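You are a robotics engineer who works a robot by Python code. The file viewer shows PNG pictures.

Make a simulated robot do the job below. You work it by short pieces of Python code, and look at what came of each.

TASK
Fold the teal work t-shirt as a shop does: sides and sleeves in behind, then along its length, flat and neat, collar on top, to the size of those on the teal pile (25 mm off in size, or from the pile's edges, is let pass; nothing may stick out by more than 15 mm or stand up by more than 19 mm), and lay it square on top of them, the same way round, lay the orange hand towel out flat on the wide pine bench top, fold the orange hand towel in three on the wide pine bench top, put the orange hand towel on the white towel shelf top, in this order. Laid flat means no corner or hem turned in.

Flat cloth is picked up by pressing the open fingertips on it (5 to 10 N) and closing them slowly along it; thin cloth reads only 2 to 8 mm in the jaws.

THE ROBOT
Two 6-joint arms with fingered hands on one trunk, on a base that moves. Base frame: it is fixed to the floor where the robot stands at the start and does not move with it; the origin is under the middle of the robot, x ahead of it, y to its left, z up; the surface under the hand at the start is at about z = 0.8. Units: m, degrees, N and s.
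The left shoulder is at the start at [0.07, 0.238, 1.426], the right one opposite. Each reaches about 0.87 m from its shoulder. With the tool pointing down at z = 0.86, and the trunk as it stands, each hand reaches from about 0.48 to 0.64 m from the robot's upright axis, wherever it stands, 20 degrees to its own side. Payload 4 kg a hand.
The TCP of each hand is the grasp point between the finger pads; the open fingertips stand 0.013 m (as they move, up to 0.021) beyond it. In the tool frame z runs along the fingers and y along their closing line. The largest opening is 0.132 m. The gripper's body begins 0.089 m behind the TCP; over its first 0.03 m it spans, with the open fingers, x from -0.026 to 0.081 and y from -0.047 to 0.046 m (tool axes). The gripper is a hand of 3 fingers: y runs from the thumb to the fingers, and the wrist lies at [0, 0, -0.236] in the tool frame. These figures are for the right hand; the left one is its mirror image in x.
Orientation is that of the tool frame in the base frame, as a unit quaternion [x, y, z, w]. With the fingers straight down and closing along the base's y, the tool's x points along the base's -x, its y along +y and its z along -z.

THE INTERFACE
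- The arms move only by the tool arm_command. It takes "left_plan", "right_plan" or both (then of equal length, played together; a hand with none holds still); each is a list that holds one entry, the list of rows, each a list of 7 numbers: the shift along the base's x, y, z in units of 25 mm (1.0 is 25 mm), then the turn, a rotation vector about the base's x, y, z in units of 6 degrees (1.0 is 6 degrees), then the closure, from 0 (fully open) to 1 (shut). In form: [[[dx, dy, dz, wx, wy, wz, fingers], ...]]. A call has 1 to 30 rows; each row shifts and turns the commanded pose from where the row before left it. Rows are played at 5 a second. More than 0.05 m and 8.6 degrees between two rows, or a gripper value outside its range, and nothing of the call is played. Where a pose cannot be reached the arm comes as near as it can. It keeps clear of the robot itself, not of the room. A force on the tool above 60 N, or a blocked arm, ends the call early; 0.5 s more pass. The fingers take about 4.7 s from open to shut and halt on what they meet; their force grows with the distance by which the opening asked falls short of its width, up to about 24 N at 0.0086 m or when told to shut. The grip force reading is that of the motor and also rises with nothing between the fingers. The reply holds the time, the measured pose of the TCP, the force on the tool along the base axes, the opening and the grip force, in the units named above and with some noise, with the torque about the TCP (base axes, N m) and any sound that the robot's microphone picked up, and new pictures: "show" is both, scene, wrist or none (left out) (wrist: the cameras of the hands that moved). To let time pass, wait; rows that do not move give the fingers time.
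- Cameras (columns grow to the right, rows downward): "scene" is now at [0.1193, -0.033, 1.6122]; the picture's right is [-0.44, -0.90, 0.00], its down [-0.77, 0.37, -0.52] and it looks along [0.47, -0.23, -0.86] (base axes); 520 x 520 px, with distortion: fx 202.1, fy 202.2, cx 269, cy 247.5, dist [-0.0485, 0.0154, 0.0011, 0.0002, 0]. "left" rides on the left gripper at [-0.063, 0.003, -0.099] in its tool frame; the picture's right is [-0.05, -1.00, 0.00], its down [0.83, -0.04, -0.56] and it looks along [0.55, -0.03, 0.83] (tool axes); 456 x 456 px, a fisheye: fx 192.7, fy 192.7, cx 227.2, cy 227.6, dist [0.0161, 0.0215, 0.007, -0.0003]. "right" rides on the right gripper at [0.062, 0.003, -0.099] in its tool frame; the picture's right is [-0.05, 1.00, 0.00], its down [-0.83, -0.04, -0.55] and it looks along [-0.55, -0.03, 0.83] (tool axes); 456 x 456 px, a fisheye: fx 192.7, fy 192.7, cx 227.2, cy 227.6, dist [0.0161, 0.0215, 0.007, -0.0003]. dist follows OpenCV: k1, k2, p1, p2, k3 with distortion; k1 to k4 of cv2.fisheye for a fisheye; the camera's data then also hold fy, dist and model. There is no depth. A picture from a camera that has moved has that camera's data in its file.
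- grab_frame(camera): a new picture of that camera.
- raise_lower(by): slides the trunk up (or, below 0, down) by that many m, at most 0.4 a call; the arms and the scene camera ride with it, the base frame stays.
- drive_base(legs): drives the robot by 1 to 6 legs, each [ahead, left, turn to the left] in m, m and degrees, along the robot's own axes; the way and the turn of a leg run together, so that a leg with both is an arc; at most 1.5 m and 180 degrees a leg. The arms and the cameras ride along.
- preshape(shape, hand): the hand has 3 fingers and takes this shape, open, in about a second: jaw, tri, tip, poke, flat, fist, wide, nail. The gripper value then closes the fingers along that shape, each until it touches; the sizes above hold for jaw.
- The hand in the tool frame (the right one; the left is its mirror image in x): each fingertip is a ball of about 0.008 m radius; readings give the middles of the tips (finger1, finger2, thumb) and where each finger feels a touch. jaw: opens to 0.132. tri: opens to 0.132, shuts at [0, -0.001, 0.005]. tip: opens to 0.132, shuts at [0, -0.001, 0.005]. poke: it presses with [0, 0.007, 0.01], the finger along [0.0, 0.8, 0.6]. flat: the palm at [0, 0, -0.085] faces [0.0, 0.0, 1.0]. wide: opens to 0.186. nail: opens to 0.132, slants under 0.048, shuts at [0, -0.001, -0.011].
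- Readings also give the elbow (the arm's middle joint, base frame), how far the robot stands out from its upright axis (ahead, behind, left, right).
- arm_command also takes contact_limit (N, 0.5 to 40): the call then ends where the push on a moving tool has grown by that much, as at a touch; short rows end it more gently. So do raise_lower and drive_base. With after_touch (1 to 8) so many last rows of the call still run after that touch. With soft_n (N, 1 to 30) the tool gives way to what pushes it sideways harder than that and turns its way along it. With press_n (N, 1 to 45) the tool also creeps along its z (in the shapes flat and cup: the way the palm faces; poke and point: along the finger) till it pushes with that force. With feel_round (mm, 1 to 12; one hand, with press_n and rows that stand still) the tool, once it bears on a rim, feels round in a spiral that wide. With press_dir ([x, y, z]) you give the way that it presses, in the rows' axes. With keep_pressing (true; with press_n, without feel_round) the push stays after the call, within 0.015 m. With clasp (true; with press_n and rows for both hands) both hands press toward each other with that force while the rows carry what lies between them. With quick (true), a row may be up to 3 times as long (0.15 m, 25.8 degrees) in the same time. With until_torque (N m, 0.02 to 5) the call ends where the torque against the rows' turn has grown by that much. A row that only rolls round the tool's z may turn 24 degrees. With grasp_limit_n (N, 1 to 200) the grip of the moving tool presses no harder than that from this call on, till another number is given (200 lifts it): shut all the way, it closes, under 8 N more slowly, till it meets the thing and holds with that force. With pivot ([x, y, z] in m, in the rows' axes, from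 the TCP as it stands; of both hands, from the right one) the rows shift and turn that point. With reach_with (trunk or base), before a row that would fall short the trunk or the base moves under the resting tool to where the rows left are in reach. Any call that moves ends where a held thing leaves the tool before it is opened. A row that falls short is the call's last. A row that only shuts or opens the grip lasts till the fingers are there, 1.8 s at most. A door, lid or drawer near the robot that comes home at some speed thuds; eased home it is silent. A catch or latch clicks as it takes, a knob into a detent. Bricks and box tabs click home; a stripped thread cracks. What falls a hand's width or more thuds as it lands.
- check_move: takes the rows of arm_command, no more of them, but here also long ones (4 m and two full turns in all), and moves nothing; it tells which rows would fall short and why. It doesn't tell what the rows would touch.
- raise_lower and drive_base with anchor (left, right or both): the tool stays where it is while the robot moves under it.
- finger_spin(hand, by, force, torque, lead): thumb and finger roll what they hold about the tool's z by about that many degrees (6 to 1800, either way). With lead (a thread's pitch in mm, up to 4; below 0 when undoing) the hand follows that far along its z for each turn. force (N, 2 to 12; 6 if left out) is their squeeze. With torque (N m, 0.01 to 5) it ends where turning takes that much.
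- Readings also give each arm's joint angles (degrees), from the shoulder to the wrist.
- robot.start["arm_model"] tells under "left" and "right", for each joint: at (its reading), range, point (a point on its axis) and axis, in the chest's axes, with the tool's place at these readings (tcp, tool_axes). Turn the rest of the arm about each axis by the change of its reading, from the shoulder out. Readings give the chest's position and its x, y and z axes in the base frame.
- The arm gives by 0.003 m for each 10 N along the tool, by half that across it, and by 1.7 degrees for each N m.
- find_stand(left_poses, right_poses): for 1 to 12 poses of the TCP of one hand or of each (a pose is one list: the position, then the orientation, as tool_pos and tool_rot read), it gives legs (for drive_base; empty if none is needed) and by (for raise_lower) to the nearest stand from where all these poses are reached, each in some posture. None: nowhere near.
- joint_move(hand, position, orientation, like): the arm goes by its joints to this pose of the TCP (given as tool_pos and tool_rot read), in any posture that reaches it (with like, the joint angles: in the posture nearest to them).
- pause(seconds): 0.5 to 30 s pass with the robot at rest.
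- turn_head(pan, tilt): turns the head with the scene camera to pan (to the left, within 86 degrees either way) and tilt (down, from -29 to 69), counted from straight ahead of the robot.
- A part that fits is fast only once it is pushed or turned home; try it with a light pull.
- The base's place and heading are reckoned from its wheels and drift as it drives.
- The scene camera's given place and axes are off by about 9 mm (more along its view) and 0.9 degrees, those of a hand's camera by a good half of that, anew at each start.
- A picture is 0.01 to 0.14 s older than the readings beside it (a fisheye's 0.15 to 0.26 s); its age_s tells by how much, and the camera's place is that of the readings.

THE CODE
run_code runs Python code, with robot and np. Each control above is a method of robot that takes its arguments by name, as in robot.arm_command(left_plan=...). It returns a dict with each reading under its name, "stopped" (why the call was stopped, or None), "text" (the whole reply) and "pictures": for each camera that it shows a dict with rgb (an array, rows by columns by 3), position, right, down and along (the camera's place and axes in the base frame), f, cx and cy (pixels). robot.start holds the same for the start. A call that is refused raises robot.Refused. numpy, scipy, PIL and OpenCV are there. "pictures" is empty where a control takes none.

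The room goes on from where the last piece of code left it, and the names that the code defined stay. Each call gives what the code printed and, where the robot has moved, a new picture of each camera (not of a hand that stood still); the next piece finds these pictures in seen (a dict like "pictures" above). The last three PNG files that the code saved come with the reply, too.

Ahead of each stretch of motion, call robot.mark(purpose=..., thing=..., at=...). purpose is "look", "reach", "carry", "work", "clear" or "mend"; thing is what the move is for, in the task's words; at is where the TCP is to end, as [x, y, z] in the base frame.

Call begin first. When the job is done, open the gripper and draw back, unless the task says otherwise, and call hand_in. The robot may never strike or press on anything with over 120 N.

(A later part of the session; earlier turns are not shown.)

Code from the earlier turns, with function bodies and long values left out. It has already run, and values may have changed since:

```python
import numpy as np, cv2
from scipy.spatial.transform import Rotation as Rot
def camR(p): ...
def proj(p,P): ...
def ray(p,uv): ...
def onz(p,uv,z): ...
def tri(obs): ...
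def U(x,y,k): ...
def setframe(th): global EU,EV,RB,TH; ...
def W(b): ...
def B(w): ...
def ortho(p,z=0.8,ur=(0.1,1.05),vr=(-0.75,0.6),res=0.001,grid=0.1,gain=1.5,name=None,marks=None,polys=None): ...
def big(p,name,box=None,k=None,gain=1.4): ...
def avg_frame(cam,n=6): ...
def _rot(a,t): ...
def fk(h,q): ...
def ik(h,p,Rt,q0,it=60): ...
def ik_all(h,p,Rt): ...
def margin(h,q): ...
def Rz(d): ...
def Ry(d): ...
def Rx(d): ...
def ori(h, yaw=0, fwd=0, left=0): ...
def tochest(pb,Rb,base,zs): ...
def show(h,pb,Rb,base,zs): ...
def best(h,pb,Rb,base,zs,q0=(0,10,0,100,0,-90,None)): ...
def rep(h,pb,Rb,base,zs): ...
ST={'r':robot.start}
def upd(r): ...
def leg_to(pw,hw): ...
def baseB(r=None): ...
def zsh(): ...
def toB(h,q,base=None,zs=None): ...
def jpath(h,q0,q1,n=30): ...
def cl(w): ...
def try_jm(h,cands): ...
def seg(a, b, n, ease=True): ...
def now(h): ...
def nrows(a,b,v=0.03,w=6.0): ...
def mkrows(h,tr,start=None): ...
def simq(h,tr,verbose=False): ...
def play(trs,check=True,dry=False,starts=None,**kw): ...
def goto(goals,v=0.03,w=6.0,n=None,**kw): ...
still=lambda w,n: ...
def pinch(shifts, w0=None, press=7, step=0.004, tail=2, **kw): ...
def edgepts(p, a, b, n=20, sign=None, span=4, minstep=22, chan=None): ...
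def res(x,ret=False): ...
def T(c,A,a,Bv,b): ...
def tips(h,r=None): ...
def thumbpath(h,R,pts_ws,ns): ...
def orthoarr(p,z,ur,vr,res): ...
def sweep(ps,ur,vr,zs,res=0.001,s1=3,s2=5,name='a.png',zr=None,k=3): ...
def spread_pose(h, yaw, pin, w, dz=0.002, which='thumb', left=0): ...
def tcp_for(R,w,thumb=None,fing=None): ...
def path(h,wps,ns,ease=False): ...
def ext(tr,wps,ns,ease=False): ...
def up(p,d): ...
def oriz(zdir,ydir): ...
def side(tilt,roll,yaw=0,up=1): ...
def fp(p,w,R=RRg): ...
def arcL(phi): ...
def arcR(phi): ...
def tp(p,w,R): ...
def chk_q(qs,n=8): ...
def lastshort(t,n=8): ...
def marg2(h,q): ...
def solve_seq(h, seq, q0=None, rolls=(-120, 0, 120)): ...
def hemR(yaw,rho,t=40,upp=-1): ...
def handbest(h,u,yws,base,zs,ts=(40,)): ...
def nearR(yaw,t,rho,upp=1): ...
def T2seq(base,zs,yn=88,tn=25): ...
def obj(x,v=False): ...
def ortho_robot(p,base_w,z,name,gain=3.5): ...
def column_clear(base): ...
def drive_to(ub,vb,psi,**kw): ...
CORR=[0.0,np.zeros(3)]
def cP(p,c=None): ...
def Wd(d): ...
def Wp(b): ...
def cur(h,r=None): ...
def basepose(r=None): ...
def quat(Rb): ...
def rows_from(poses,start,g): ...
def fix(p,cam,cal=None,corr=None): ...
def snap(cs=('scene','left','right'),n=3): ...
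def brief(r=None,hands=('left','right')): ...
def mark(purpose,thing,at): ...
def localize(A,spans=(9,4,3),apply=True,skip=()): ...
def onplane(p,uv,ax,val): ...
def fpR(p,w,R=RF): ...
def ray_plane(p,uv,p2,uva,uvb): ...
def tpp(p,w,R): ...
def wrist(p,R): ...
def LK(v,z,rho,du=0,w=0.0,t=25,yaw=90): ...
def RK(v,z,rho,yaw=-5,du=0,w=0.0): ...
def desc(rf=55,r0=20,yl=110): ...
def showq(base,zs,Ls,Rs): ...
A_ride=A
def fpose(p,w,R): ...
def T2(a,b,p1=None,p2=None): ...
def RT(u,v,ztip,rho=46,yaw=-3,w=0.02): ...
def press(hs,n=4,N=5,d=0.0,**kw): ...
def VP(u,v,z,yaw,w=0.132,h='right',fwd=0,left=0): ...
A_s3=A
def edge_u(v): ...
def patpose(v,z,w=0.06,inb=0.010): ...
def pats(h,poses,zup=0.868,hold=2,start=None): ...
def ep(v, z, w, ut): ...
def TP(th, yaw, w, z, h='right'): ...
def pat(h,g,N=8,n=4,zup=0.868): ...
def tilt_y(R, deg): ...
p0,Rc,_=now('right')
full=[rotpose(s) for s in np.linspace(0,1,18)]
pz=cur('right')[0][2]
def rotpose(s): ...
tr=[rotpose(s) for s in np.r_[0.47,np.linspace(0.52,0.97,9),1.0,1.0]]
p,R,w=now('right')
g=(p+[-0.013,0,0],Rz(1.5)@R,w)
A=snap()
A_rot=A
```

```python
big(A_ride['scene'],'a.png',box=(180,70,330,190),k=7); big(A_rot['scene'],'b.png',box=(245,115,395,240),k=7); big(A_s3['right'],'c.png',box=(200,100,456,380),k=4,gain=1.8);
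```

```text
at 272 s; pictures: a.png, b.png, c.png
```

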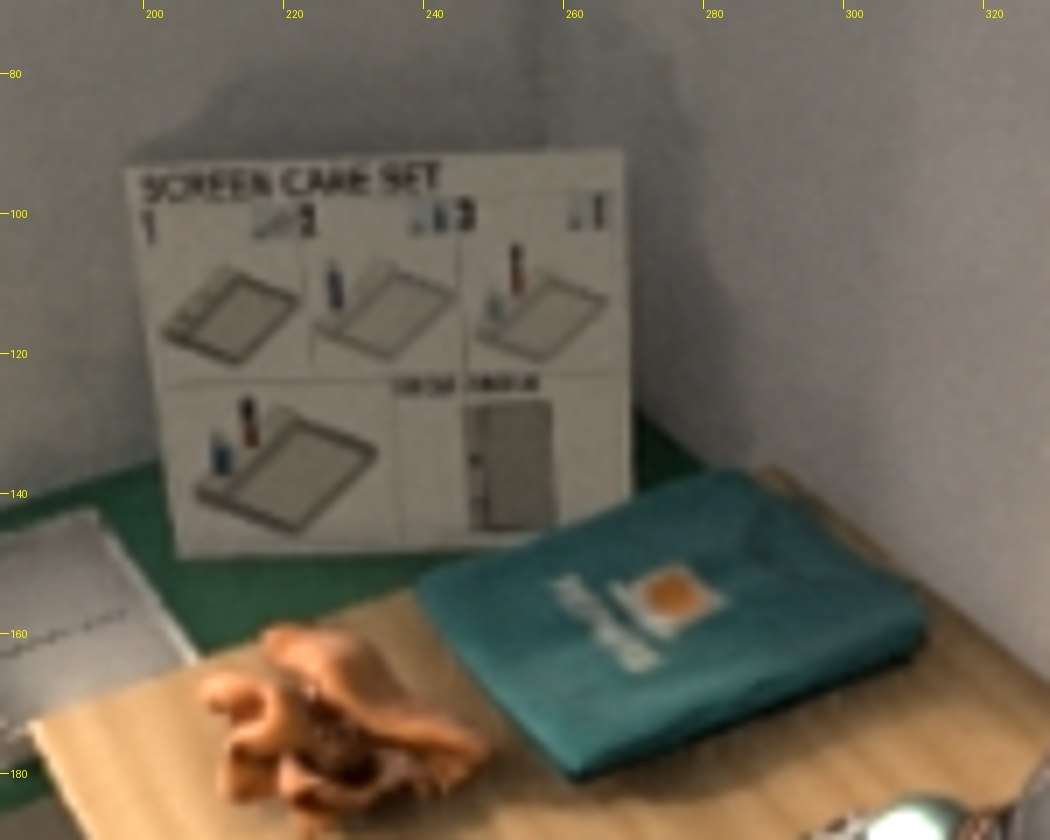

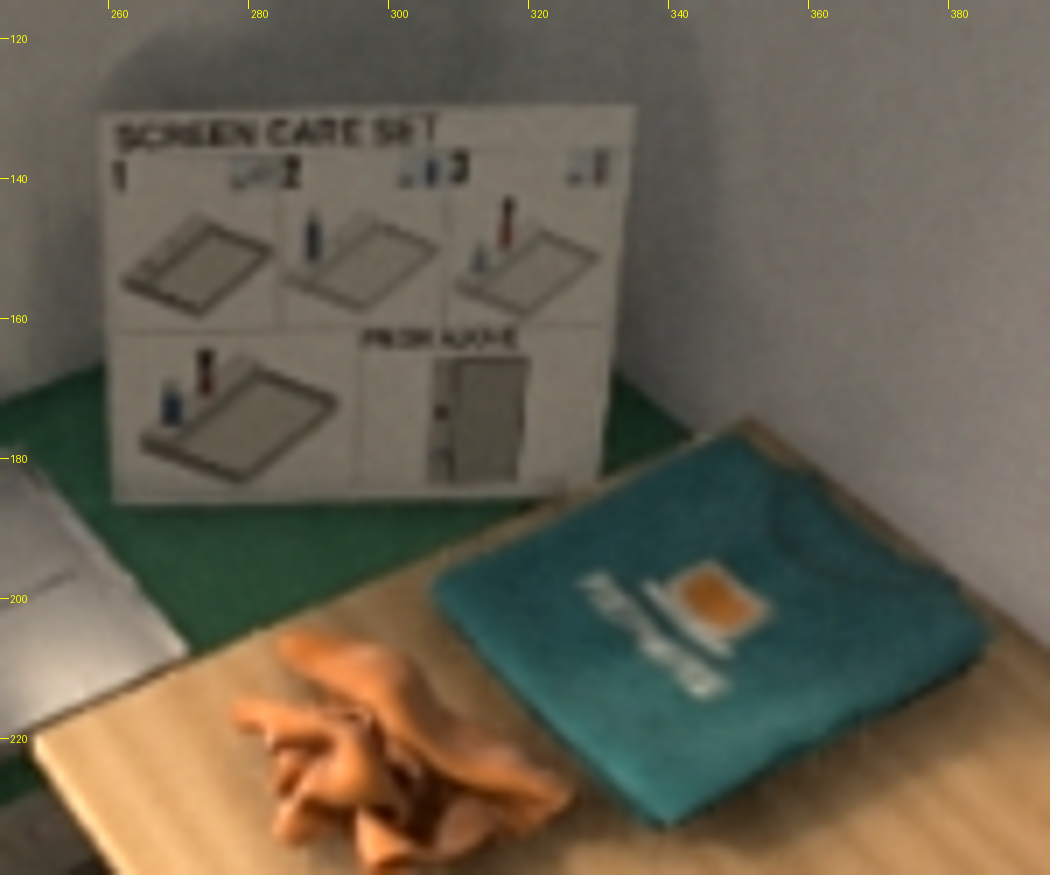

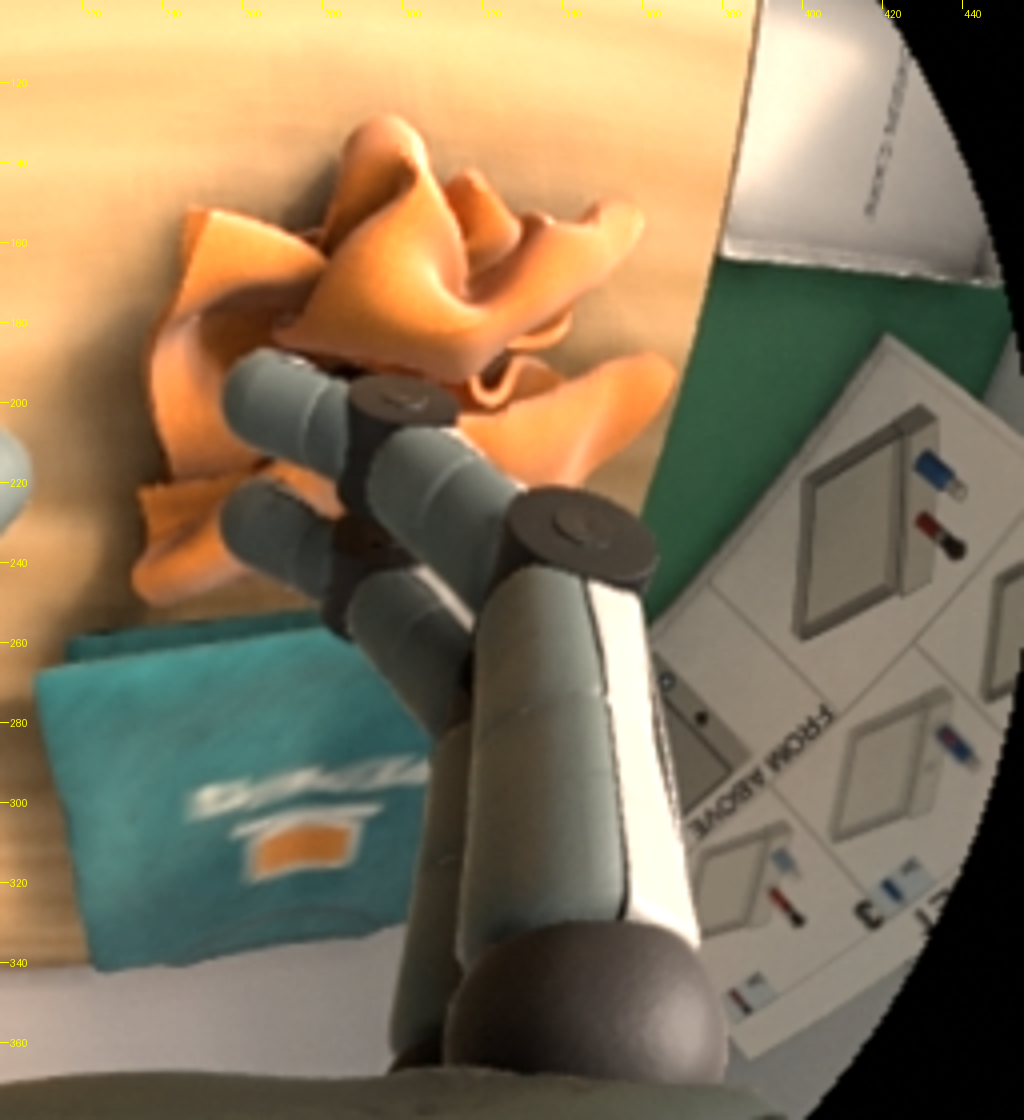

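```python
s1=fix(A_ride['scene'],'scene'); s2=fix(A_rot['scene'],'scene'); r3=fix(A_s3['right'],'right')
def T3(obs):
    X,e=tri(obs); return B(X),np.round(np.array(e)*1000,1)
print('top right',T3([(s1,[268.7,90.8]),(s2,[335.3,129.5]),(r3,[386.5,364])]))
print('top left',T3([(s1,[197.3,93.8]),(s2,[258.7,131])]))
print('bottom left',T3([(s1,[205,149.3]),(s2,[260.5,186.3]),(r3,[421,183])]))
def GR(h,t,toe):
    # fingers on top (thumb below / toward the robot), pointing +u, t degrees down, toed in; rigid turn about v
    s=1 if h=='right' else -1
    R0=Rz(s*toe)@oriz([np.cos(np.radians(20)),0,-np.sin(np.radians(20))],[0,0,1])
    return Ry(t-20)@R0
for h in ('left','right'):
    print(h,np.round(GR(h,25,18),2).T,np.round(GR(h,90,18),2).T)
```

```text
top right (array([0.8856, 0.61  , 1.0147]), array([1.7, 3.1, 2.8]))
top left (array([0.5275, 0.8186, 1.0112]), array([2.4, 2.4]))
bottom left (array([0.4517, 0.6892, 0.7578]), array([4.4, 0.7, 4.3]))
left [[ 0.31  0.95 -0.03]
 [ 0.41 -0.11  0.91]
 [ 0.86 -0.29 -0.42]] [[ 0.11  0.95 -0.29]
 [ 0.99 -0.11  0.02]
 [-0.02 -0.29 -0.96]]
right [[-0.31  0.95  0.03]
 [ 0.41  0.11  0.91]
 [ 0.86  0.29 -0.42]] [[-0.11  0.95  0.29]
 [ 0.99  0.11  0.02]
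 [-0.02  0.29 -0.96]]
at 272 s; pictures: none, as the robot has not moved
```

```python
def GK(h,u,z,t,toe,vc,half=0.102,w=0.0): return (np.array([u,vc+(half if h=='left' else -half),z]),GR(h,t,toe),w)
qR0=[30,0,0,80,0,-60,-90]
def feas(K,base,zs,h='right',q0=None):
    return solve_seq(h,[k[:2]+(base,zs) for k in K],q0=q0 or qR0)
print('grip + lift')
for toe in (15,22):
  out=[]
  for ub in (-0.5,-0.45,-0.4,-0.35,-0.3):
    for zs in (1.2,1.28,1.38,1.48):
        K=[GK('right',0.17,0.79,30,toe,0),GK('right',0.245,0.81,30,toe,0),GK('right',0.26,0.95,45,toe,0),GK('right',0.29,1.08,55,toe,0),GK('right',0.30,1.19,55,toe,0)]
        out.append(([round(feas([k],(ub,0,0),zs)[0]) for k in K],ub,zs))
  out.sort(key=lambda x:-min(x[0])); print(toe,*out[:5],sep='\n')
print('lay')
for toe in (15,22,28):
  out=[]
  for ub in (0.15,0.2,0.24,0.28):
    for zs in (1.28,1.38,1.48,1.58):
        K=[GK('right',0.60,1.11,45,toe,0),GK('right',0.72,1.04,55,toe,0),GK('right',0.82,0.94,75,toe,0),GK('right',0.858,0.855,90,toe,0)]
        out.append(([round(feas([k],(ub,0,0),zs)[0]) for k in K],ub,zs))
  out.sort(key=lambda x:-min(x[0][1:])); print(toe,*out[:5],sep='\n')
```

```text
grip + lift
15
([0, 3, 4, 15, 26], -0.45, 1.38)
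([-4, 10, 13, 35, 28], -0.5, 1.28)
([-8, -2, 1, 22, 17], -0.45, 1.28)
([-2, 0, -9, 3, 11], -0.4, 1.38)
([-11, 4, 13, 29, 12], -0.5, 1.2)
22
([9, 11, 15, 26, 26], -0.45, 1.38)
([6, 20, 23, 36, 25], -0.5, 1.28)
([7, 9, 4, 16, 18], -0.4, 1.38)
([3, 9, 13, 25, 18], -0.45, 1.28)
([2, 15, 25, 29, 8], -0.5, 1.2)
lay
15
([-99, -33, -7, -25], 0.28, 1.48)
([-99, -27, 5, -37], 0.2, 1.38)
([-99, -36, 16, -44], 0.15, 1.28)
([-99, -41, 1, -54], 0.24, 1.48)
([-99, -67, 4, 17], 0.2, 1.28)
22
([-99, -29, -2, 22], 0.28, 1.38)
([-96, -25, 4, -29], 0.28, 1.48)
([-99, -30, 8, 18], 0.24, 1.28)
([-99, -32, 13, 14], 0.2, 1.28)
([-99, -35, 7, 9], 0.24, 1.38)
28
([-99, -6, 14, 7], 0.2, 1.28)
([-99, -9, 18, -12], 0.24, 1.38)
([-99, -18, 9, 19], 0.24, 1.28)
([-99, -18, 10, 30], 0.28, 1.38)
([-99, -21, 5, 13], 0.28, 1.28)
at 272 s; pictures: none, as the robot has not moved
```

```python
toe=25
for zs in (1.33,1.42,1.5):
    print('zs',zs)
    for z,t in ((1.19,50),(1.19,65),(1.10,50),(1.10,65),(1.02,55),(1.02,70),(0.94,65),(0.94,80),(0.855,80),(0.855,92)):
        ds=np.arange(0.36,0.86,0.02); ok=[d for d in ds if feas([GK('right',d,z,t,toe,0)],(0,0,0),zs)[0]>=4]
        print('  ',z,t,(round(min(ok),2),round(max(ok),2),len(ok)) if ok else None)
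```

```text
zs 1.33
   1.19 50 (np.float64(0.62), np.float64(0.82), 11)
   1.19 65 (np.float64(0.68), np.float64(0.78), 6)
   1.1 50 (np.float64(0.62), np.float64(0.82), 11)
   1.1 65 (np.float64(0.62), np.float64(0.78), 9)
   1.02 55 (np.float64(0.62), np.float64(0.8), 10)
   1.02 70 (np.float64(0.56), np.float64(0.76), 11)
   0.94 65 (np.float64(0.58), np.float64(0.76), 10)
   0.94 80 (np.float64(0.54), np.float64(0.7), 9)
   0.855 80 (np.float64(0.5), np.float64(0.66), 9)
   0.855 92 (np.float64(0.46), np.float64(0.62), 9)
zs 1.42
   1.19 50 (np.float64(0.62), np.float64(0.82), 11)
   1.19 65 (np.float64(0.62), np.float64(0.78), 9)
   1.1 50 (np.float64(0.64), np.float64(0.82), 10)
   1.1 65 (np.float64(0.58), np.float64(0.76), 10)
   1.02 55 (np.float64(0.62), np.float64(0.78), 9)
   1.02 70 (np.float64(0.56), np.float64(0.74), 10)
   0.94 65 (np.float64(0.56), np.float64(0.72), 9)
   0.94 80 (np.float64(0.5), np.float64(0.66), 9)
   0.855 80 (np.float64(0.44), np.float64(0.62), 10)
   0.855 92 (np.float64(0.4), np.float64(0.58), 10)
zs 1.5
   1.19 50 (np.float64(0.64), np.float64(0.82), 10)
   1.19 65 (np.float64(0.58), np.float64(0.76), 10)
   1.1 50 (np.float64(0.64), np.float64(0.78), 8)
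   1.1 65 (np.float64(0.58), np.float64(0.74), 9)
   1.02 55 (np.float64(0.56), np.float64(0.74), 10)
   1.02 70 (np.float64(0.54), np.float64(0.7), 9)
   0.94 65 (np.float64(0.48), np.float64(0.66), 10)
   0.94 80 (np.float64(0.44), np.float64(0.62), 10)
   0.855 80 (np.float64(0.36), np.float64(0.56), 11)
   0.855 92 (np.float64(0.36), np.float64(0.52), 9)
at 272 s; pictures: none, as the robot has not moved
```

```python
I=ortho(fix(A_rot['right'],'right'),0.0,(-1.6,0.4),(-1.0,0.8),0.002,0.2,2.2,'a.png')
vc=-0.124
for h in ('left','right'):
    k=GK(h,0.14,0.80,30,25,vc)
    m,q=feas([k],(-0.47,vc,0),zsh(),h,q0=[20,0,0,80,0,-30,-90]); print(h,m,np.round(q[0]),ST['r'][h+'_joint angles'])
    for ub in (-0.5,-0.46,-0.42):
        K=[GK(h,0.14,0.80,30,25,vc),GK(h,0.21,0.775,30,25,vc),GK(h,0.245,0.81,30,25,vc),GK(h,0.26,0.95,45,25,vc),GK(h,0.25,1.08,52,25,vc),GK(h,0.20,1.19,55,25,vc)]
        print(ub,[round(feas([k],(ub,vc,0),zsh(),h,q0=[20,0,0,80,0,-30,-90])[0]) for k in K])
```

```text
left 11.671770040096058 [ 10.  -5.   0.  55.  68. -22. -79.] [3.0, 11.6, 0.0, 96.7, 69.3, -74.7, 89.8]
-0.5 [14, -54, -48, 30, 30, 18]
-0.46 [11, -18, -16, 21, 23, 13]
-0.42 [10, 15, 16, 13, 15, 8]
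right 11.908677644568426 [ 10.  -5.   0.  55.  69. -22. -80.] [-11.6, 15.6, 0.0, 116.0, 17.2, -105.1, -140.7]
-0.5 [14, -54, -48, 30, 30, 18]
-0.46 [12, -19, -17, 22, 23, 13]
-0.42 [10, 15, 16, 14, 16, 8]
at 272 s; pictures: a.png
```

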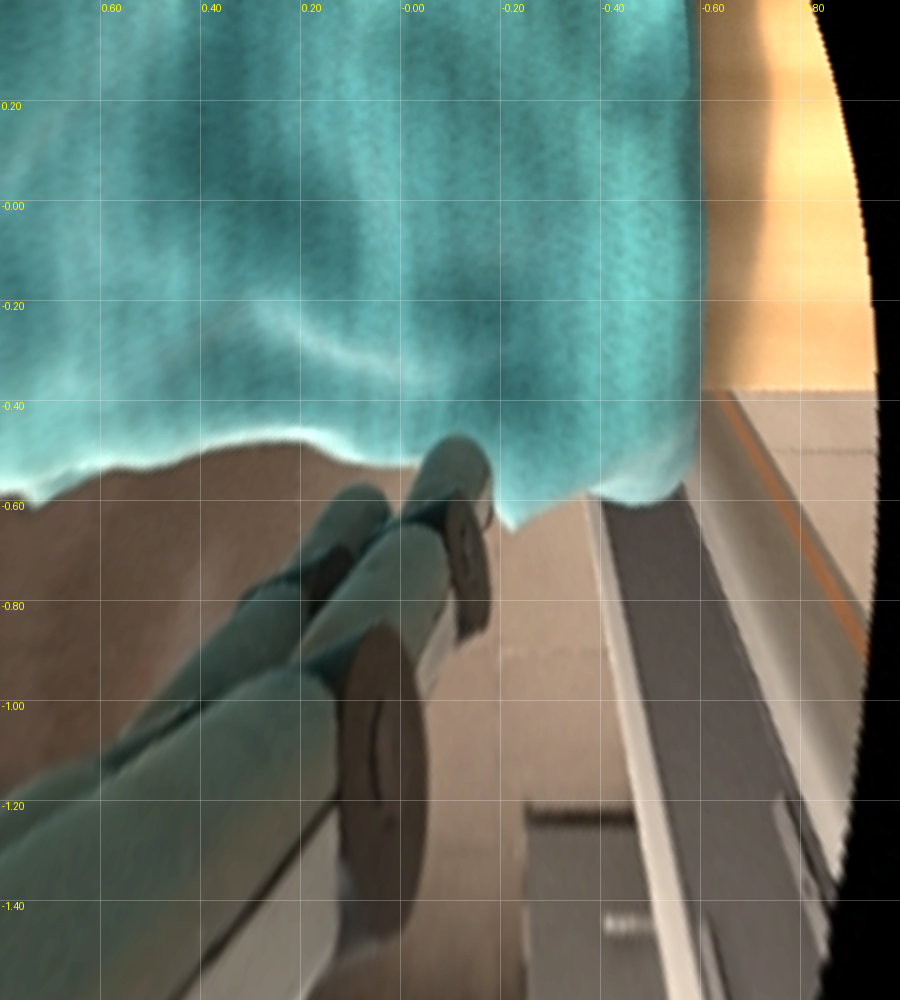

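```python
mark('reach','teal work t-shirt',[0.24,-0.226,0.81])
r=drive_to(-0.405,vc,0.0); brief()
A=snap(); k=localize(A,apply=False); print(CORR)
ortho(fix(A['scene'],'scene'),0.805,(0.1,0.97),(-0.65,0.5),0.001,0.05,1.5,'a.png'); A_s4=A
```

```text
leg [ -0.245   0.322 -59.086]
None [-0.401 -0.114 -2.014]
t 274.8 stopped None base [-0.401 -0.114 -2.014] chest z 1.3829
  left B [ 0.1106 -0.0234  0.9837] F [-0.8  1.9 -0.4] w 0.0304 gf 0.1 q [3.1, 11.6, 0.0, 96.5, 69.3, -74.7, 89.8]
  right B [-0.0698 -0.4138  0.884 ] F [ 0.1 -0.8 -0.2] w 0.1318 gf 0.1 q [-11.5, 15.7, 0.0, 115.9, 17.3, -105.1, -140.7]
corr 2.16 [-0.0184  0.0056  0.    ] [('scene', 'front', 17, 8.3), ('scene', 'back', 31, -2.8), ('scene', 'left', 12, -2.8), ('scene', 'right', 33, 2.8), ('left', 'front', 16, -1.8), ('left', 'right', 27, -9.0), ('right', 'front', 20, 0.7), ('right', 'back', 15, -6.6)]
[np.float64(1.8857195006024916), array([-0.0259, -0.0007,  0.    ])]
at 275 s; pictures: scene, right, left, a.png
```

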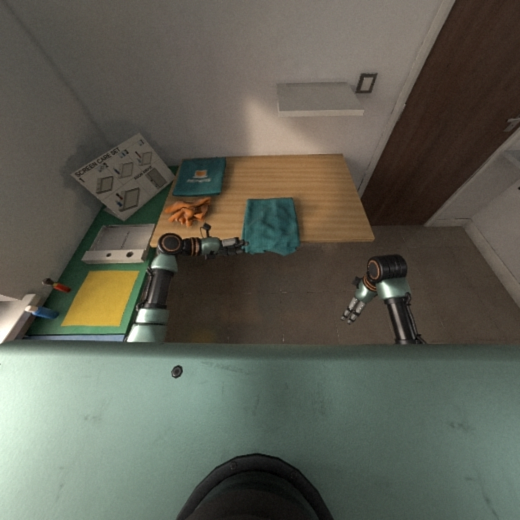

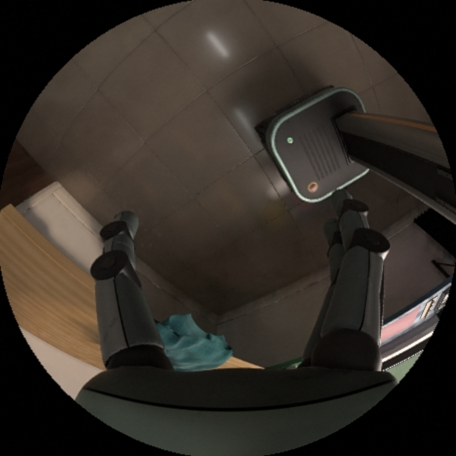

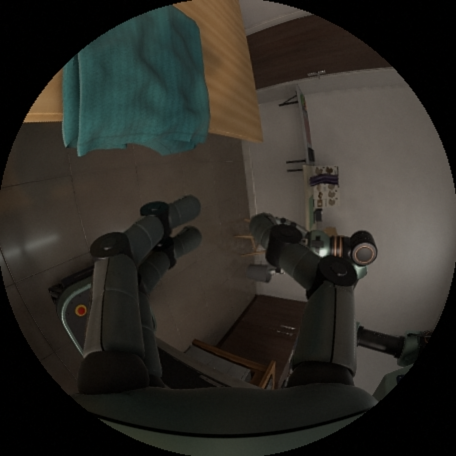

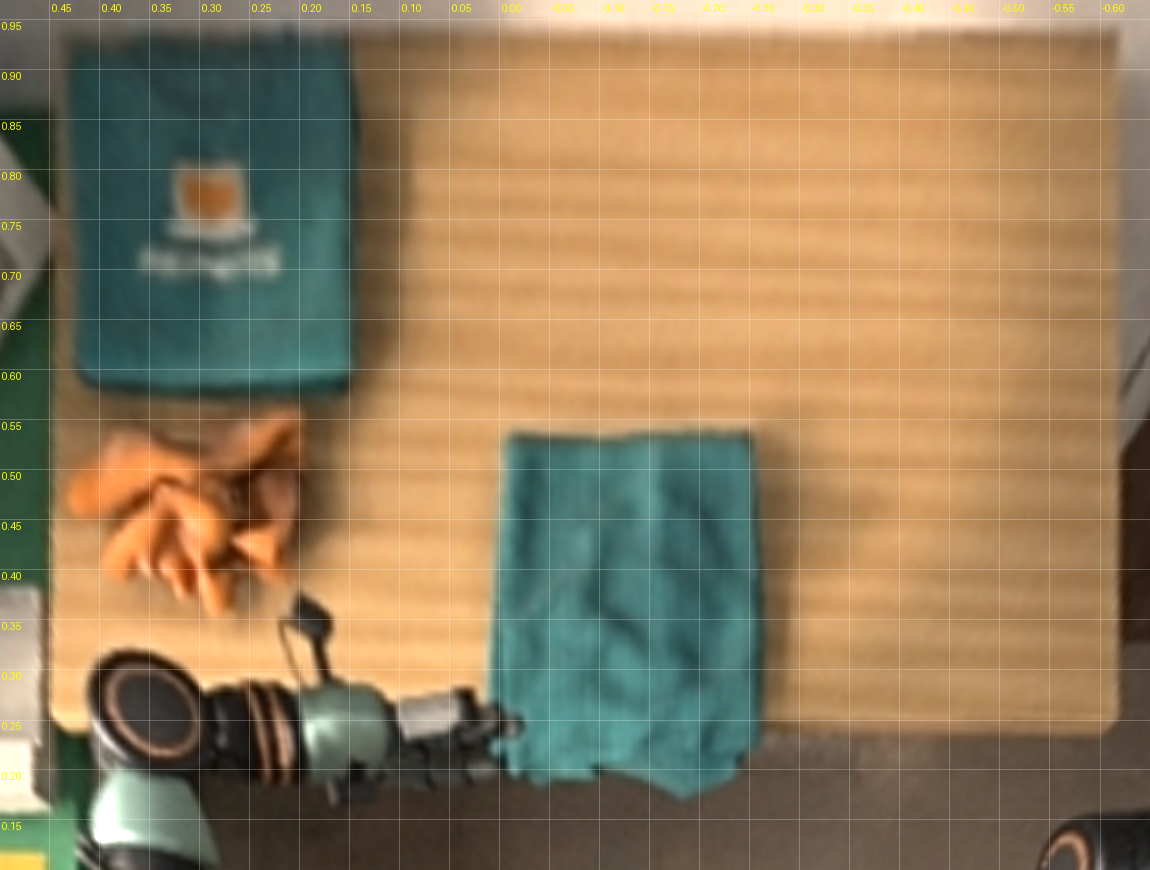

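```python
CORR[:]=k
for p in A_s4.values(): p['corr']=list(CORR)
def jtraj(h,goal,n,q1=None,qseed=None):
    q0=np.array(ST['r'][h+'_joint angles'],float)
    pp,RR_=tochest(goal[0],goal[1],baseB(),zsh()); q1,e=ik(h,pp,RR_,qseed if qseed is not None else q0)
    p0,R0,w0=now(h); pa,Ra,_=toB(h,q0); tr=[]
    for s in np.arange(1,n+1)/n:
        s=0.75*s+0.25*(3*s*s-2*s**3)
        p,R,_=toB(h,q0+(q1-q0)*s)
        dR=Rot.from_rotvec(Rot.from_matrix(R0@Ra.T).as_rotvec()*(1-s)).as_matrix()
        tr.append((p+(p0-pa)*(1-s),dR@R,w0+(goal[2]-w0)*s))
    return tr,q1,e
def maxstep(h,tr):
    rows=np.array(mkrows(h,tr)); return round(np.linalg.norm(rows[:,:3],axis=1).max()*0.025,3),round(np.linalg.norm(rows[:,3:6],axis=1).max()*6,1)
vc=-0.122
trs={}
for h in ('left','right'):
    g=GK(h,0.135,0.825,30,25,vc,0.135,0.09)
    trs[h],q1,e=jtraj(h,g,26,qseed=[20,0,0,80,60,-30,-90]); print(h,np.round(q1),e,maxstep(h,trs[h]))
    print(np.round([t[0] for t in trs[h][::4]],3))
play(trs,dry=True)
```

```text
left [ -9.  -2.   0.  82.  56. -26. -64.] 0.00015229391102995928 (np.float64(0.007), np.float64(6.1))
[[ 0.118 -0.014  0.979]
 [ 0.13  -0.015  0.959]
 [ 0.14  -0.013  0.933]
 [ 0.147 -0.009  0.905]
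 [ 0.148 -0.002  0.877]
 [ 0.144  0.005  0.851]
 [ 0.137  0.012  0.83 ]]
right [ -7.  -1.   0.  79.  60. -29. -67.] 0.0001028872162916338 (np.float64(0.014), np.float64(6.0))
[[-0.057 -0.397  0.879]
 [-0.025 -0.36   0.859]
 [ 0.01  -0.319  0.845]
 [ 0.048 -0.284  0.839]
 [ 0.083 -0.261  0.837]
 [ 0.112 -0.253  0.834]
 [ 0.132 -0.255  0.827]]
left rows 26 ik err 0.0 margin 21 end q [ -9.  -2.   0.  82.  56. -26. -64.]
right rows 26 ik err 0.0 margin 12 end q [ -7.  -1.   0.  79.  60. -29. -67.]
at 275 s; pictures: scene
```

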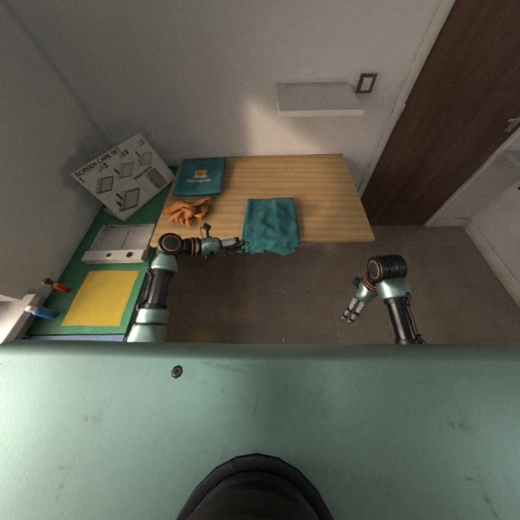

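```python
for h in ('left','right'):
    trs[h],q1,e=jtraj(h,GK(h,0.135,0.825,30,25,vc,0.135,0.09),20,qseed=[20,0,0,80,60,-30,-90]); print(maxstep(h,trs[h]))
r=play(trs,check=False); brief()
A=snap(n=5); A_pg=A; k=localize(A,apply=False); print(CORR)
big(A['left'],'b.png',k=2.4,gain=1.9); big(A['right'],'c.png',k=2.4,gain=1.6)
```

```text
(np.float64(0.01), np.float64(7.9))
(np.float64(0.018), np.float64(7.8))
t 279.1 stopped None base [-0.395 -0.107 -1.345] chest z 1.3829
  left B [0.1356 0.0115 0.8244] F [-2.4  0.6 -0.2] w 0.0886 gf 0.0 q [-8.9, -2.1, 0.0, 81.6, 56.5, -25.8, -64.0]
  right B [ 0.1362 -0.2582  0.8242] F [ 0.3 -1.5  0.2] w 0.0906 gf 0.1 q [-6.8, -0.5, 0.0, 79.4, 60.7, -28.4, -67.7]
corr 2.03 [-0.0226  0.0061  0.    ] [('scene', 'front', 37, 1.1), ('scene', 'back', 31, -6.3), ('scene', 'left', 13, -4.3), ('scene', 'right', 32, 0.1), ('left', 'front', 13, 8.6), ('left', 'back', 12, -0.2), ('left', 'right', 3, 59.9), ('right', 'front', 11, -10.4), ('right', 'back', 16, -77.1), ('right', 'right', 30, 32.2)]
[np.float64(2.1550618167466444), array([-0.0184,  0.0056,  0.    ])]
at 279 s; pictures: scene, right, left, b.png, c.png
```

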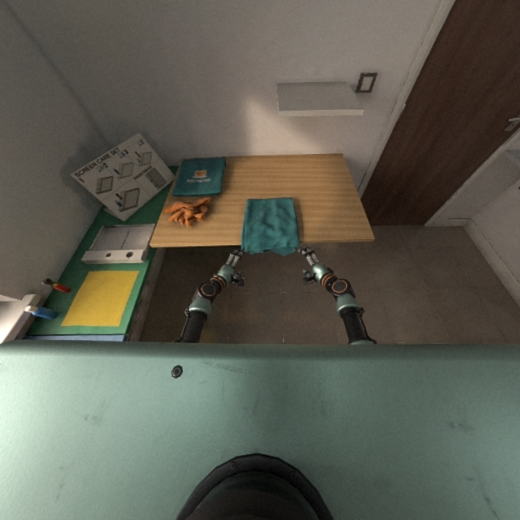

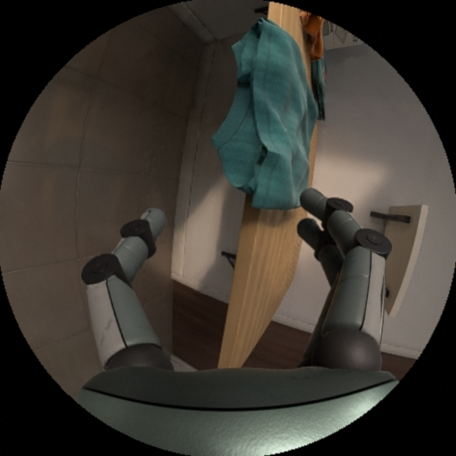

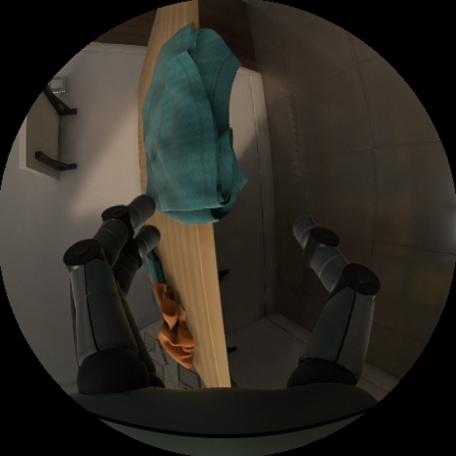

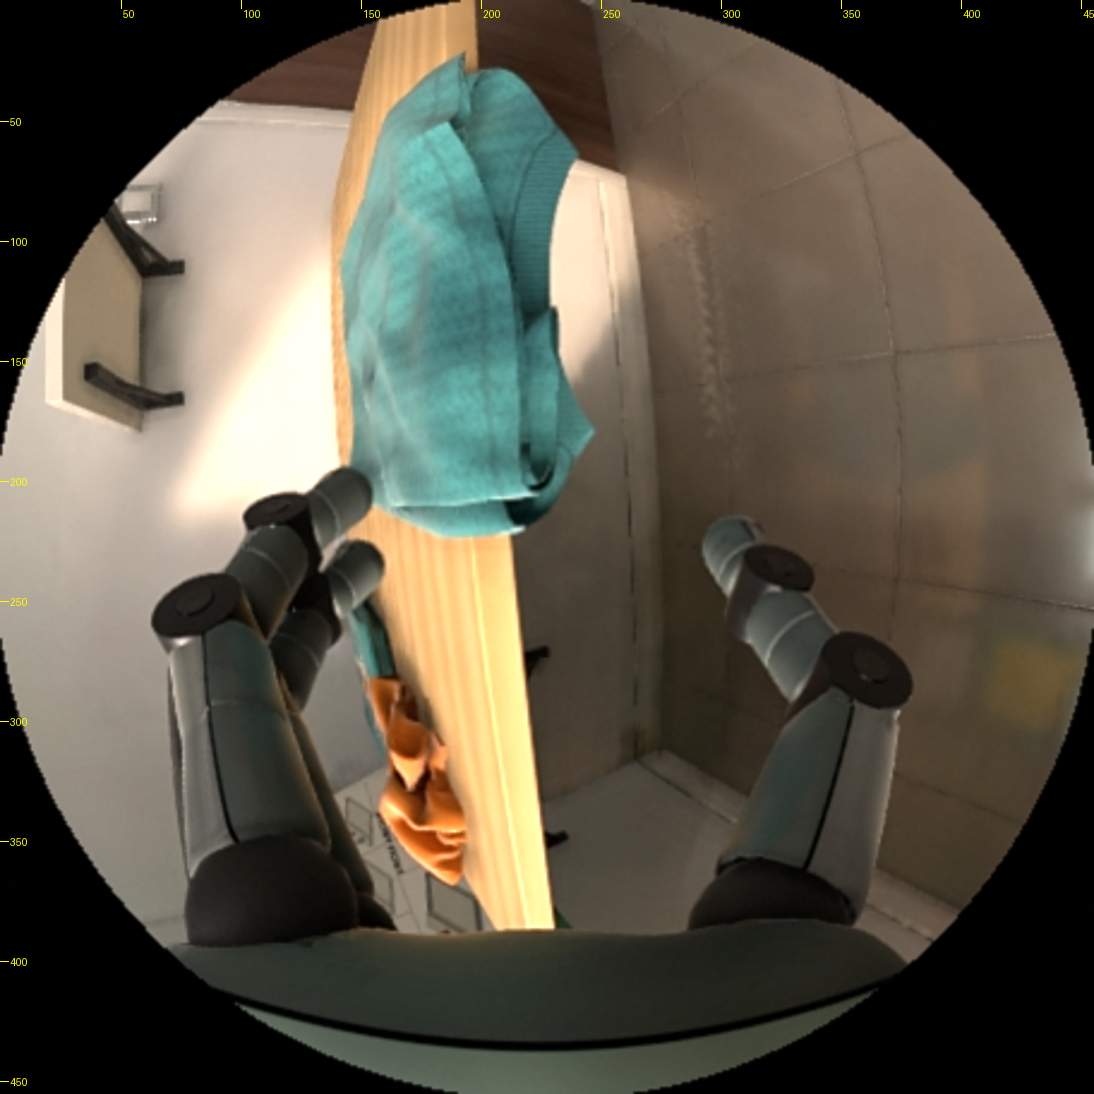

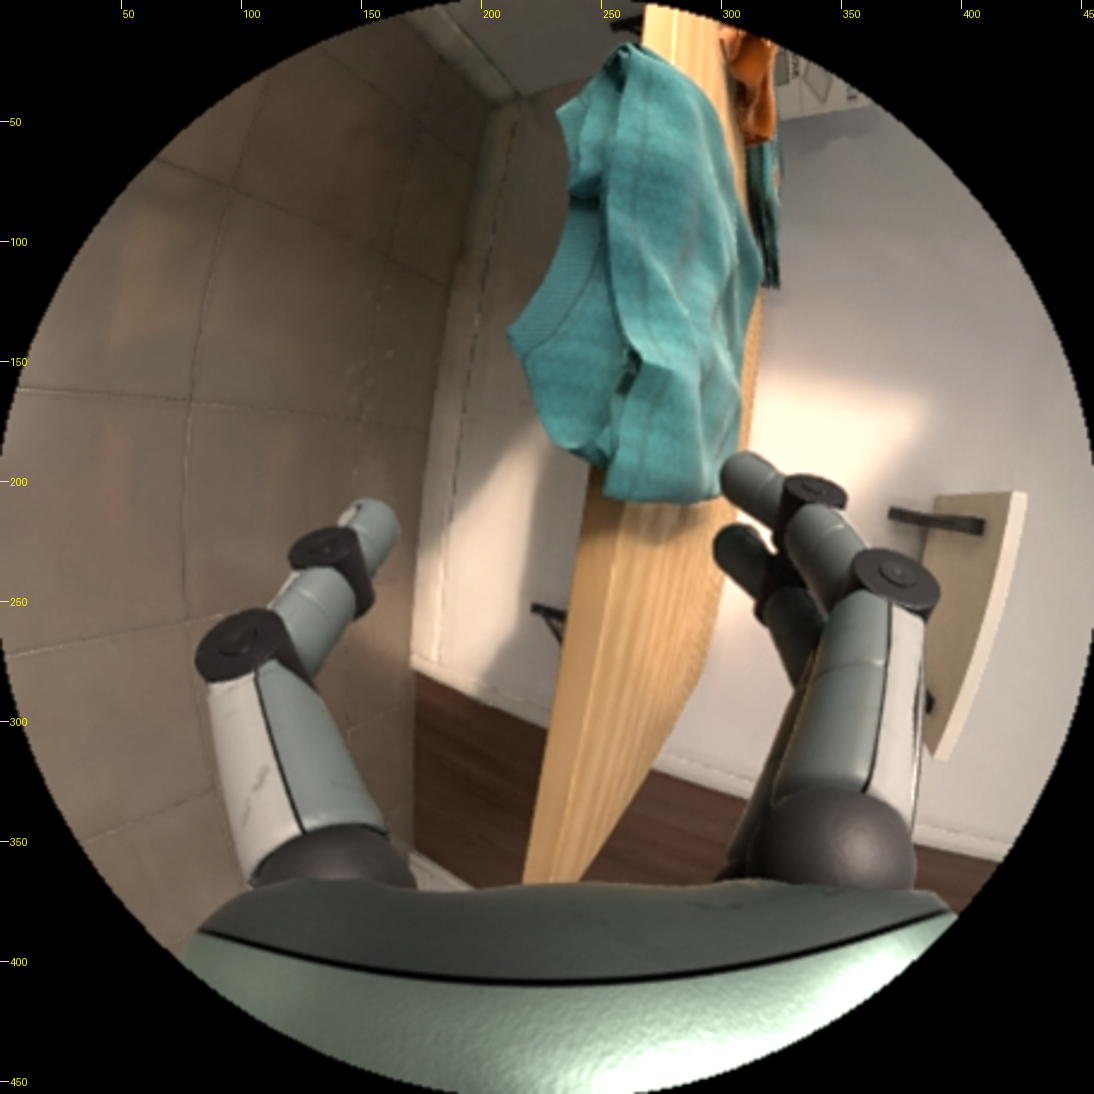

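```python
pr=fix(A['right'],'right'); pl=fix(A['left'],'left'); ps=fix(A['scene'],'scene')
for n,a,b in (('right collar tip',[210.5,139],[240,65]),('left collar tip',[231,46.5],[247,179.5]),('hem right corner',[251,206],[193,22]),('hem tent',[263,146],[185,51]),('left flap corner',[236,81],[231,128]),('hem left corner',[259,19],[222,204]),('right shoulder',[237,186],[207,28])):
    print(n,T2(a,b))
# bench edge: lower front edge (z=0.777) and upper (z=0.8)
for c,p,uvs in (('left lower',pl,[[214,235],[222,300],[228,370],[198,10]]),('right lower',pr,[[243,210],[232,280],[219,360],[267,8]])):
    print(c,np.round(B(onz(p,uvs,0.777)),4)[:,:2].tolist())
for c,p,uvs in (('left upper',pl,[[198,235],[208,300],[219,370]]),('right upper',pr,[[257,215],[245,280],[229,360]])):
    print(c,np.round(B(onz(p,uvs,0.8)),4)[:,:2].tolist())
print('left side at edge',onplane(pl,[195,222.5],0,0.2557),'right side at edge',onplane(pr,[262,207],0,0.2557),onplane(pr,[247,192],0,0.245))
print(B(pl['position']),B(pr['position']))
ortho(ps,0.81,(0.12,0.62),(-0.35,0.1),0.0005,0.05,1.6,'a.png')
big(A['left'],'b.png',box=(150,110,270,240),k=8,gain=2); big(A['right'],'c.png',box=(195,110,315,230),k=8,gain=1.7);
```

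```text
right collar tip (array([ 0.2197, -0.1784,  0.737 ]), 4.6)
left collar tip (array([ 0.2354, -0.022 ,  0.7391]), 5.1)
hem right corner (array([ 0.2337, -0.2551,  0.7927]), 4.9)
hem tent (array([ 0.225 , -0.1883,  0.8065]), 1.5)
left flap corner (array([ 0.2363, -0.0888,  0.7535]), 5.2)
hem left corner (array([0.2211, 0.0036, 0.7861]), 5.5)
right shoulder (array([ 0.2215, -0.2344,  0.7787]), 4.6)
left lower [[0.2587, 0.0445], [0.2613, 0.1433], [0.2842, 0.3304], [0.2354, -0.2904]]
right lower [[0.2598, -0.2633], [0.2515, -0.3596], [0.2419, -0.5146], [0.2838, 0.1064]]
left upper [[0.2554, 0.0394], [0.2567, 0.1322], [0.271, 0.2999]]
right upper [[0.2517, -0.266], [0.2409, -0.3483], [0.2296, -0.4873]]
left side at edge [0.2557 0.0235 0.8015] right side at edge [ 0.2557 -0.2557  0.8038] [ 0.245  -0.2397  0.7863]
[ 0.0348 -0.0067  0.8778] [ 0.0312 -0.2433  0.8799]
at 279 s; pictures: a.png, b.png, c.png
```

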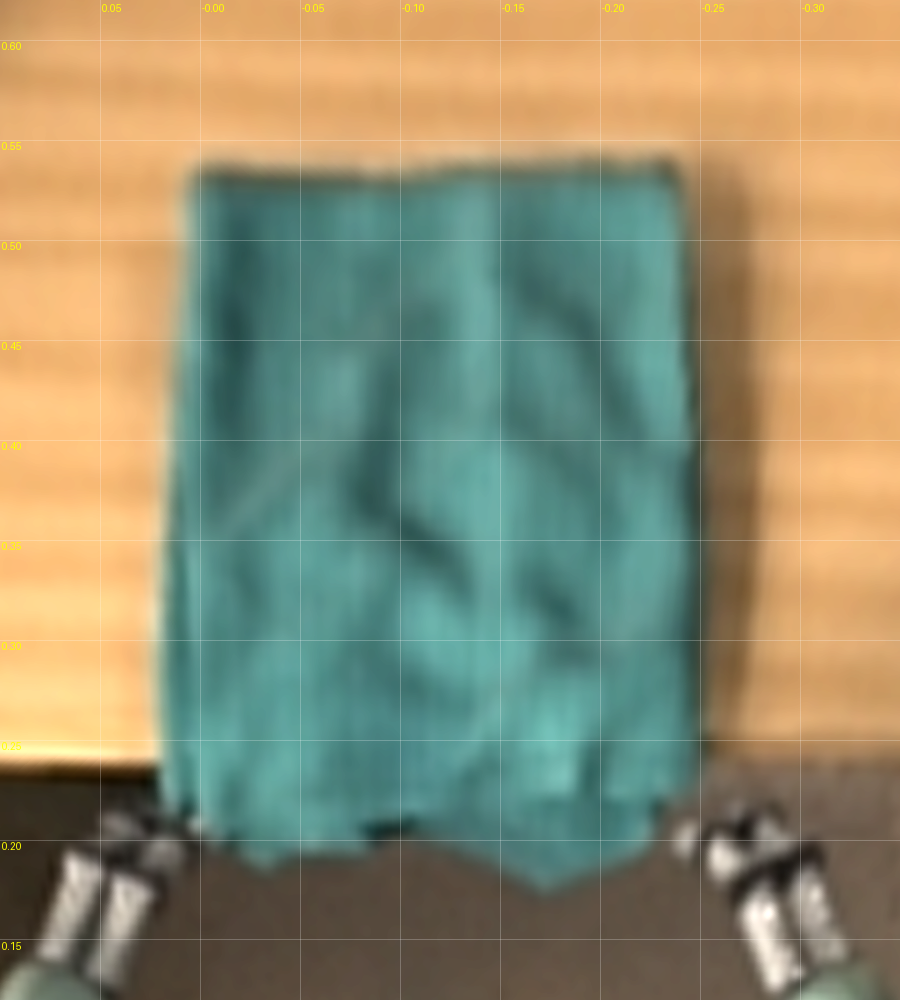

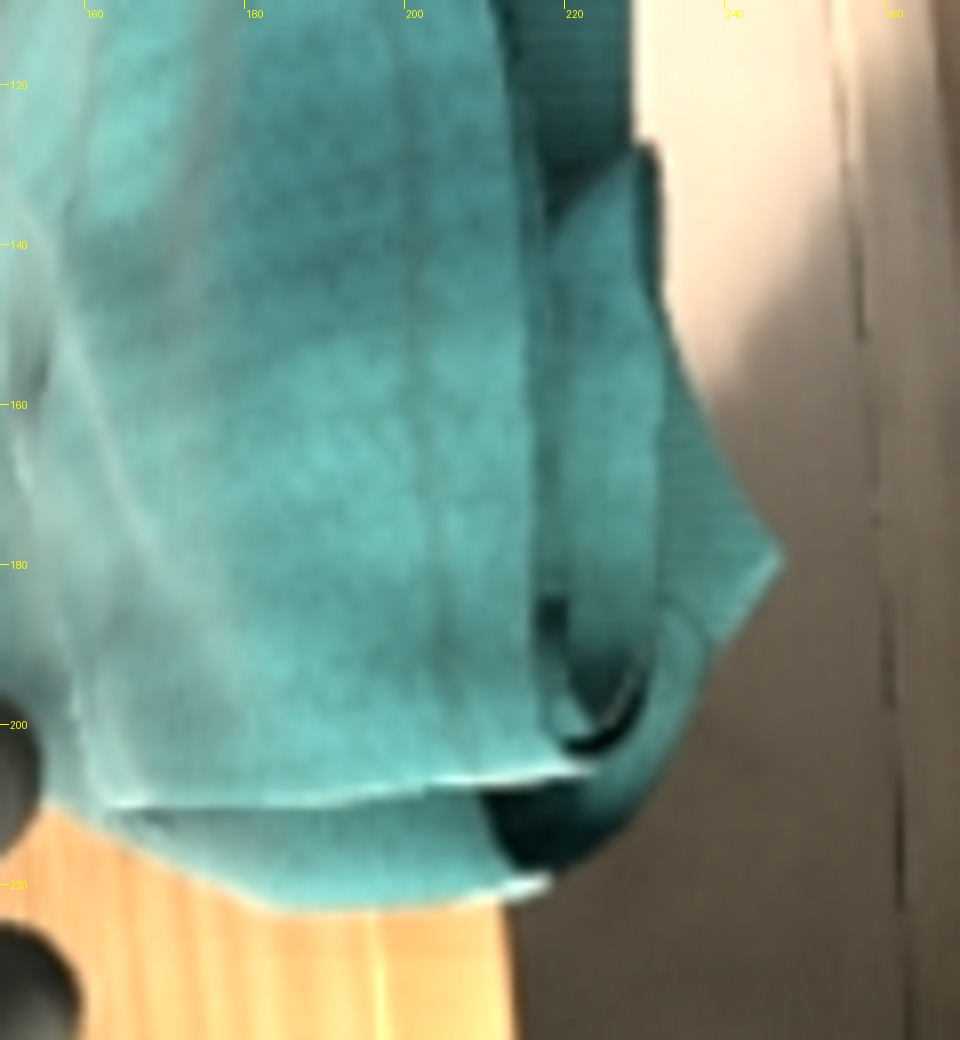

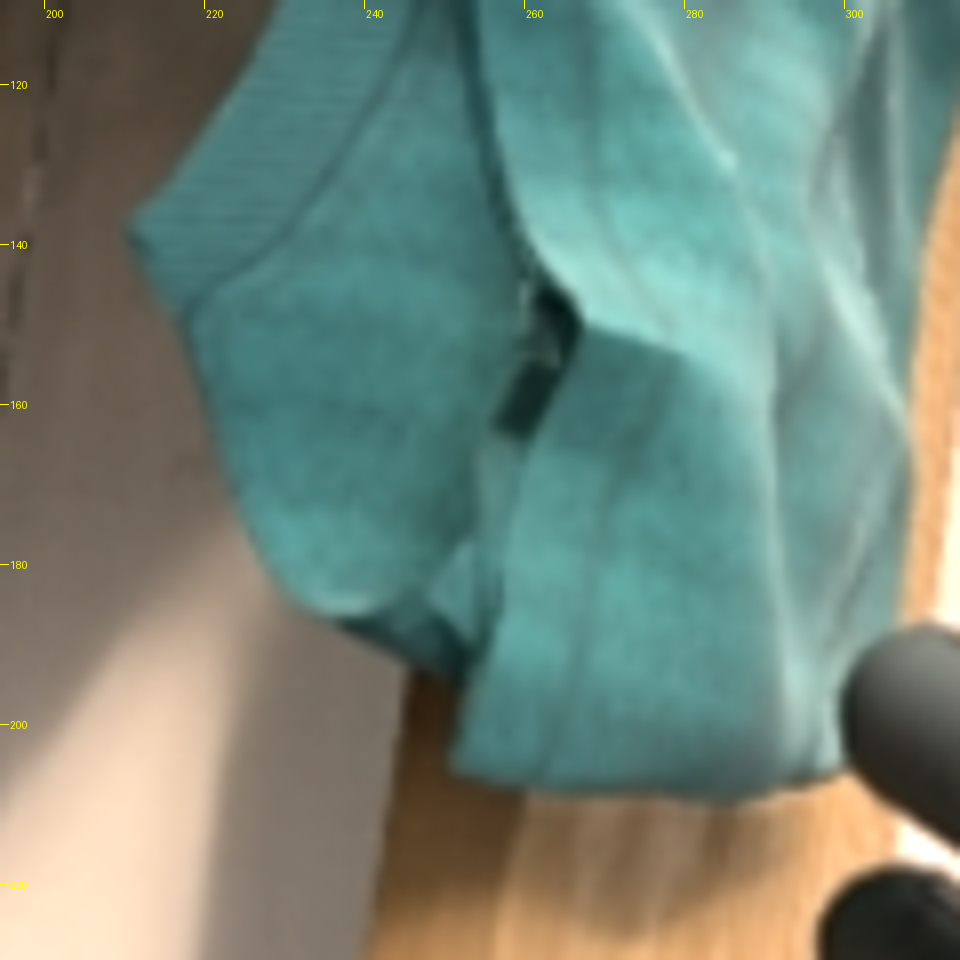

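```python
VG={'left':-0.009,'right':-0.213}
RG={h:GR(h,28,25) for h in VG}
def TH_(h,u,z,w,dv=0.0,R=None):
    s=1 if h=='left' else -1
    return tpp([u,VG[h]+s*dv,z],w,RG[h] if R is None else R)
trs={}
for h in VG:
    trs[h]=path(h,[TH_(h,0.19,0.728,0.122,0.025),TH_(h,0.250,0.732,0.122,0.006)],[7,5])
    more=ext(trs[h],[TH_(h,0.244,0.755,0.10,0.004),TH_(h,0.234,0.778,0.075,0.002),TH_(h,0.236,0.797,0.05),TH_(h,0.246,0.802,0.02)],[4,5,5,5])
    qs,e,mm=simq(h,more); print(h,e,[round(marg2(h,q)) for q in qs]); print(np.round(qs[11]))
print(RG['left'][:,1],tips('left'))
```

```text
left 0.00019659907202763867 [18, 18, 18, 18, 17, 16, 16, 16, 15, 15, 15, 13, 15, 14, 14, 14, 15, 15, 14, 13, 13, 13, 13, 13, 13, 13, 13, 13, 13, 13, 14]
[  27.   -4.    0.   27.  106.  -20. -117.]
right 0.0011432968862005726 [23, 22, 21, 19, 18, 17, 16, 15, 17, 16, 13, -3, 8, 14, 16, 16, 15, 14, 13, 12, 11, 10, 10, 10, 9, 9, 9, 10, 10, 11, 11]
[  36.   -5.    0.   11.  120.  -24. -134.]
[ 0.4377 -0.1445  0.8874] [[ 0.1598 -0.0081  0.8682]
 [ 0.1691  0.0124  0.8672]
 [ 0.1134  0.0183  0.7755]]
at 279 s; pictures: none, as the robot has not moved
```

```python
r=upd(robot.raise_lower(by=-0.05)); print(zsh())
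trs={h:path(h,[TH_(h,0.175,0.726,0.122,0.02),TH_(h,0.250,0.732,0.122,0.006)],[6,5]) for h in VG}
r=play(trs); brief(); print(tips('left'),tips('right'))
A=snap(); big(A['left'],'b.png',k=2.2,gain=1.9); big(A['right'],'c.png',k=2.2,gain=1.6)
```

```text
1.333
left rows 11 ik err 0.0002 margin 19 end q [ 17.  -4.   0.  53.  61. -22. -70.]
right rows 11 ik err 0.0001 margin 18 end q [ 20.  -5.   0.  49.  64. -23. -75.]
t 283.0 stopped None base [-0.395 -0.107 -1.345] chest z 1.333
  left B [ 0.2777 -0.0118  0.7951] F [-2.6  0.5 -0.7] w 0.1226 gf 0.0 q [17.0, -3.7, 0.0, 53.8, 61.0, -22.3, -70.2]
  right B [ 0.2775 -0.2097  0.7952] F [ 0.6 -1.5  0.5] w 0.1235 gf 0.0 q [19.7, -5.8, 0.0, 49.5, 63.2, -22.9, -75.1]
[[ 0.3073 -0.0348  0.854 ]
 [ 0.3185 -0.0131  0.8526]
 [ 0.25   -0.0032  0.731 ]] [[ 0.3067 -0.187   0.8549]
 [ 0.3182 -0.2077  0.8534]
 [ 0.2498 -0.2179  0.7306]]
at 283 s; pictures: scene, right, left, b.png, c.png
```

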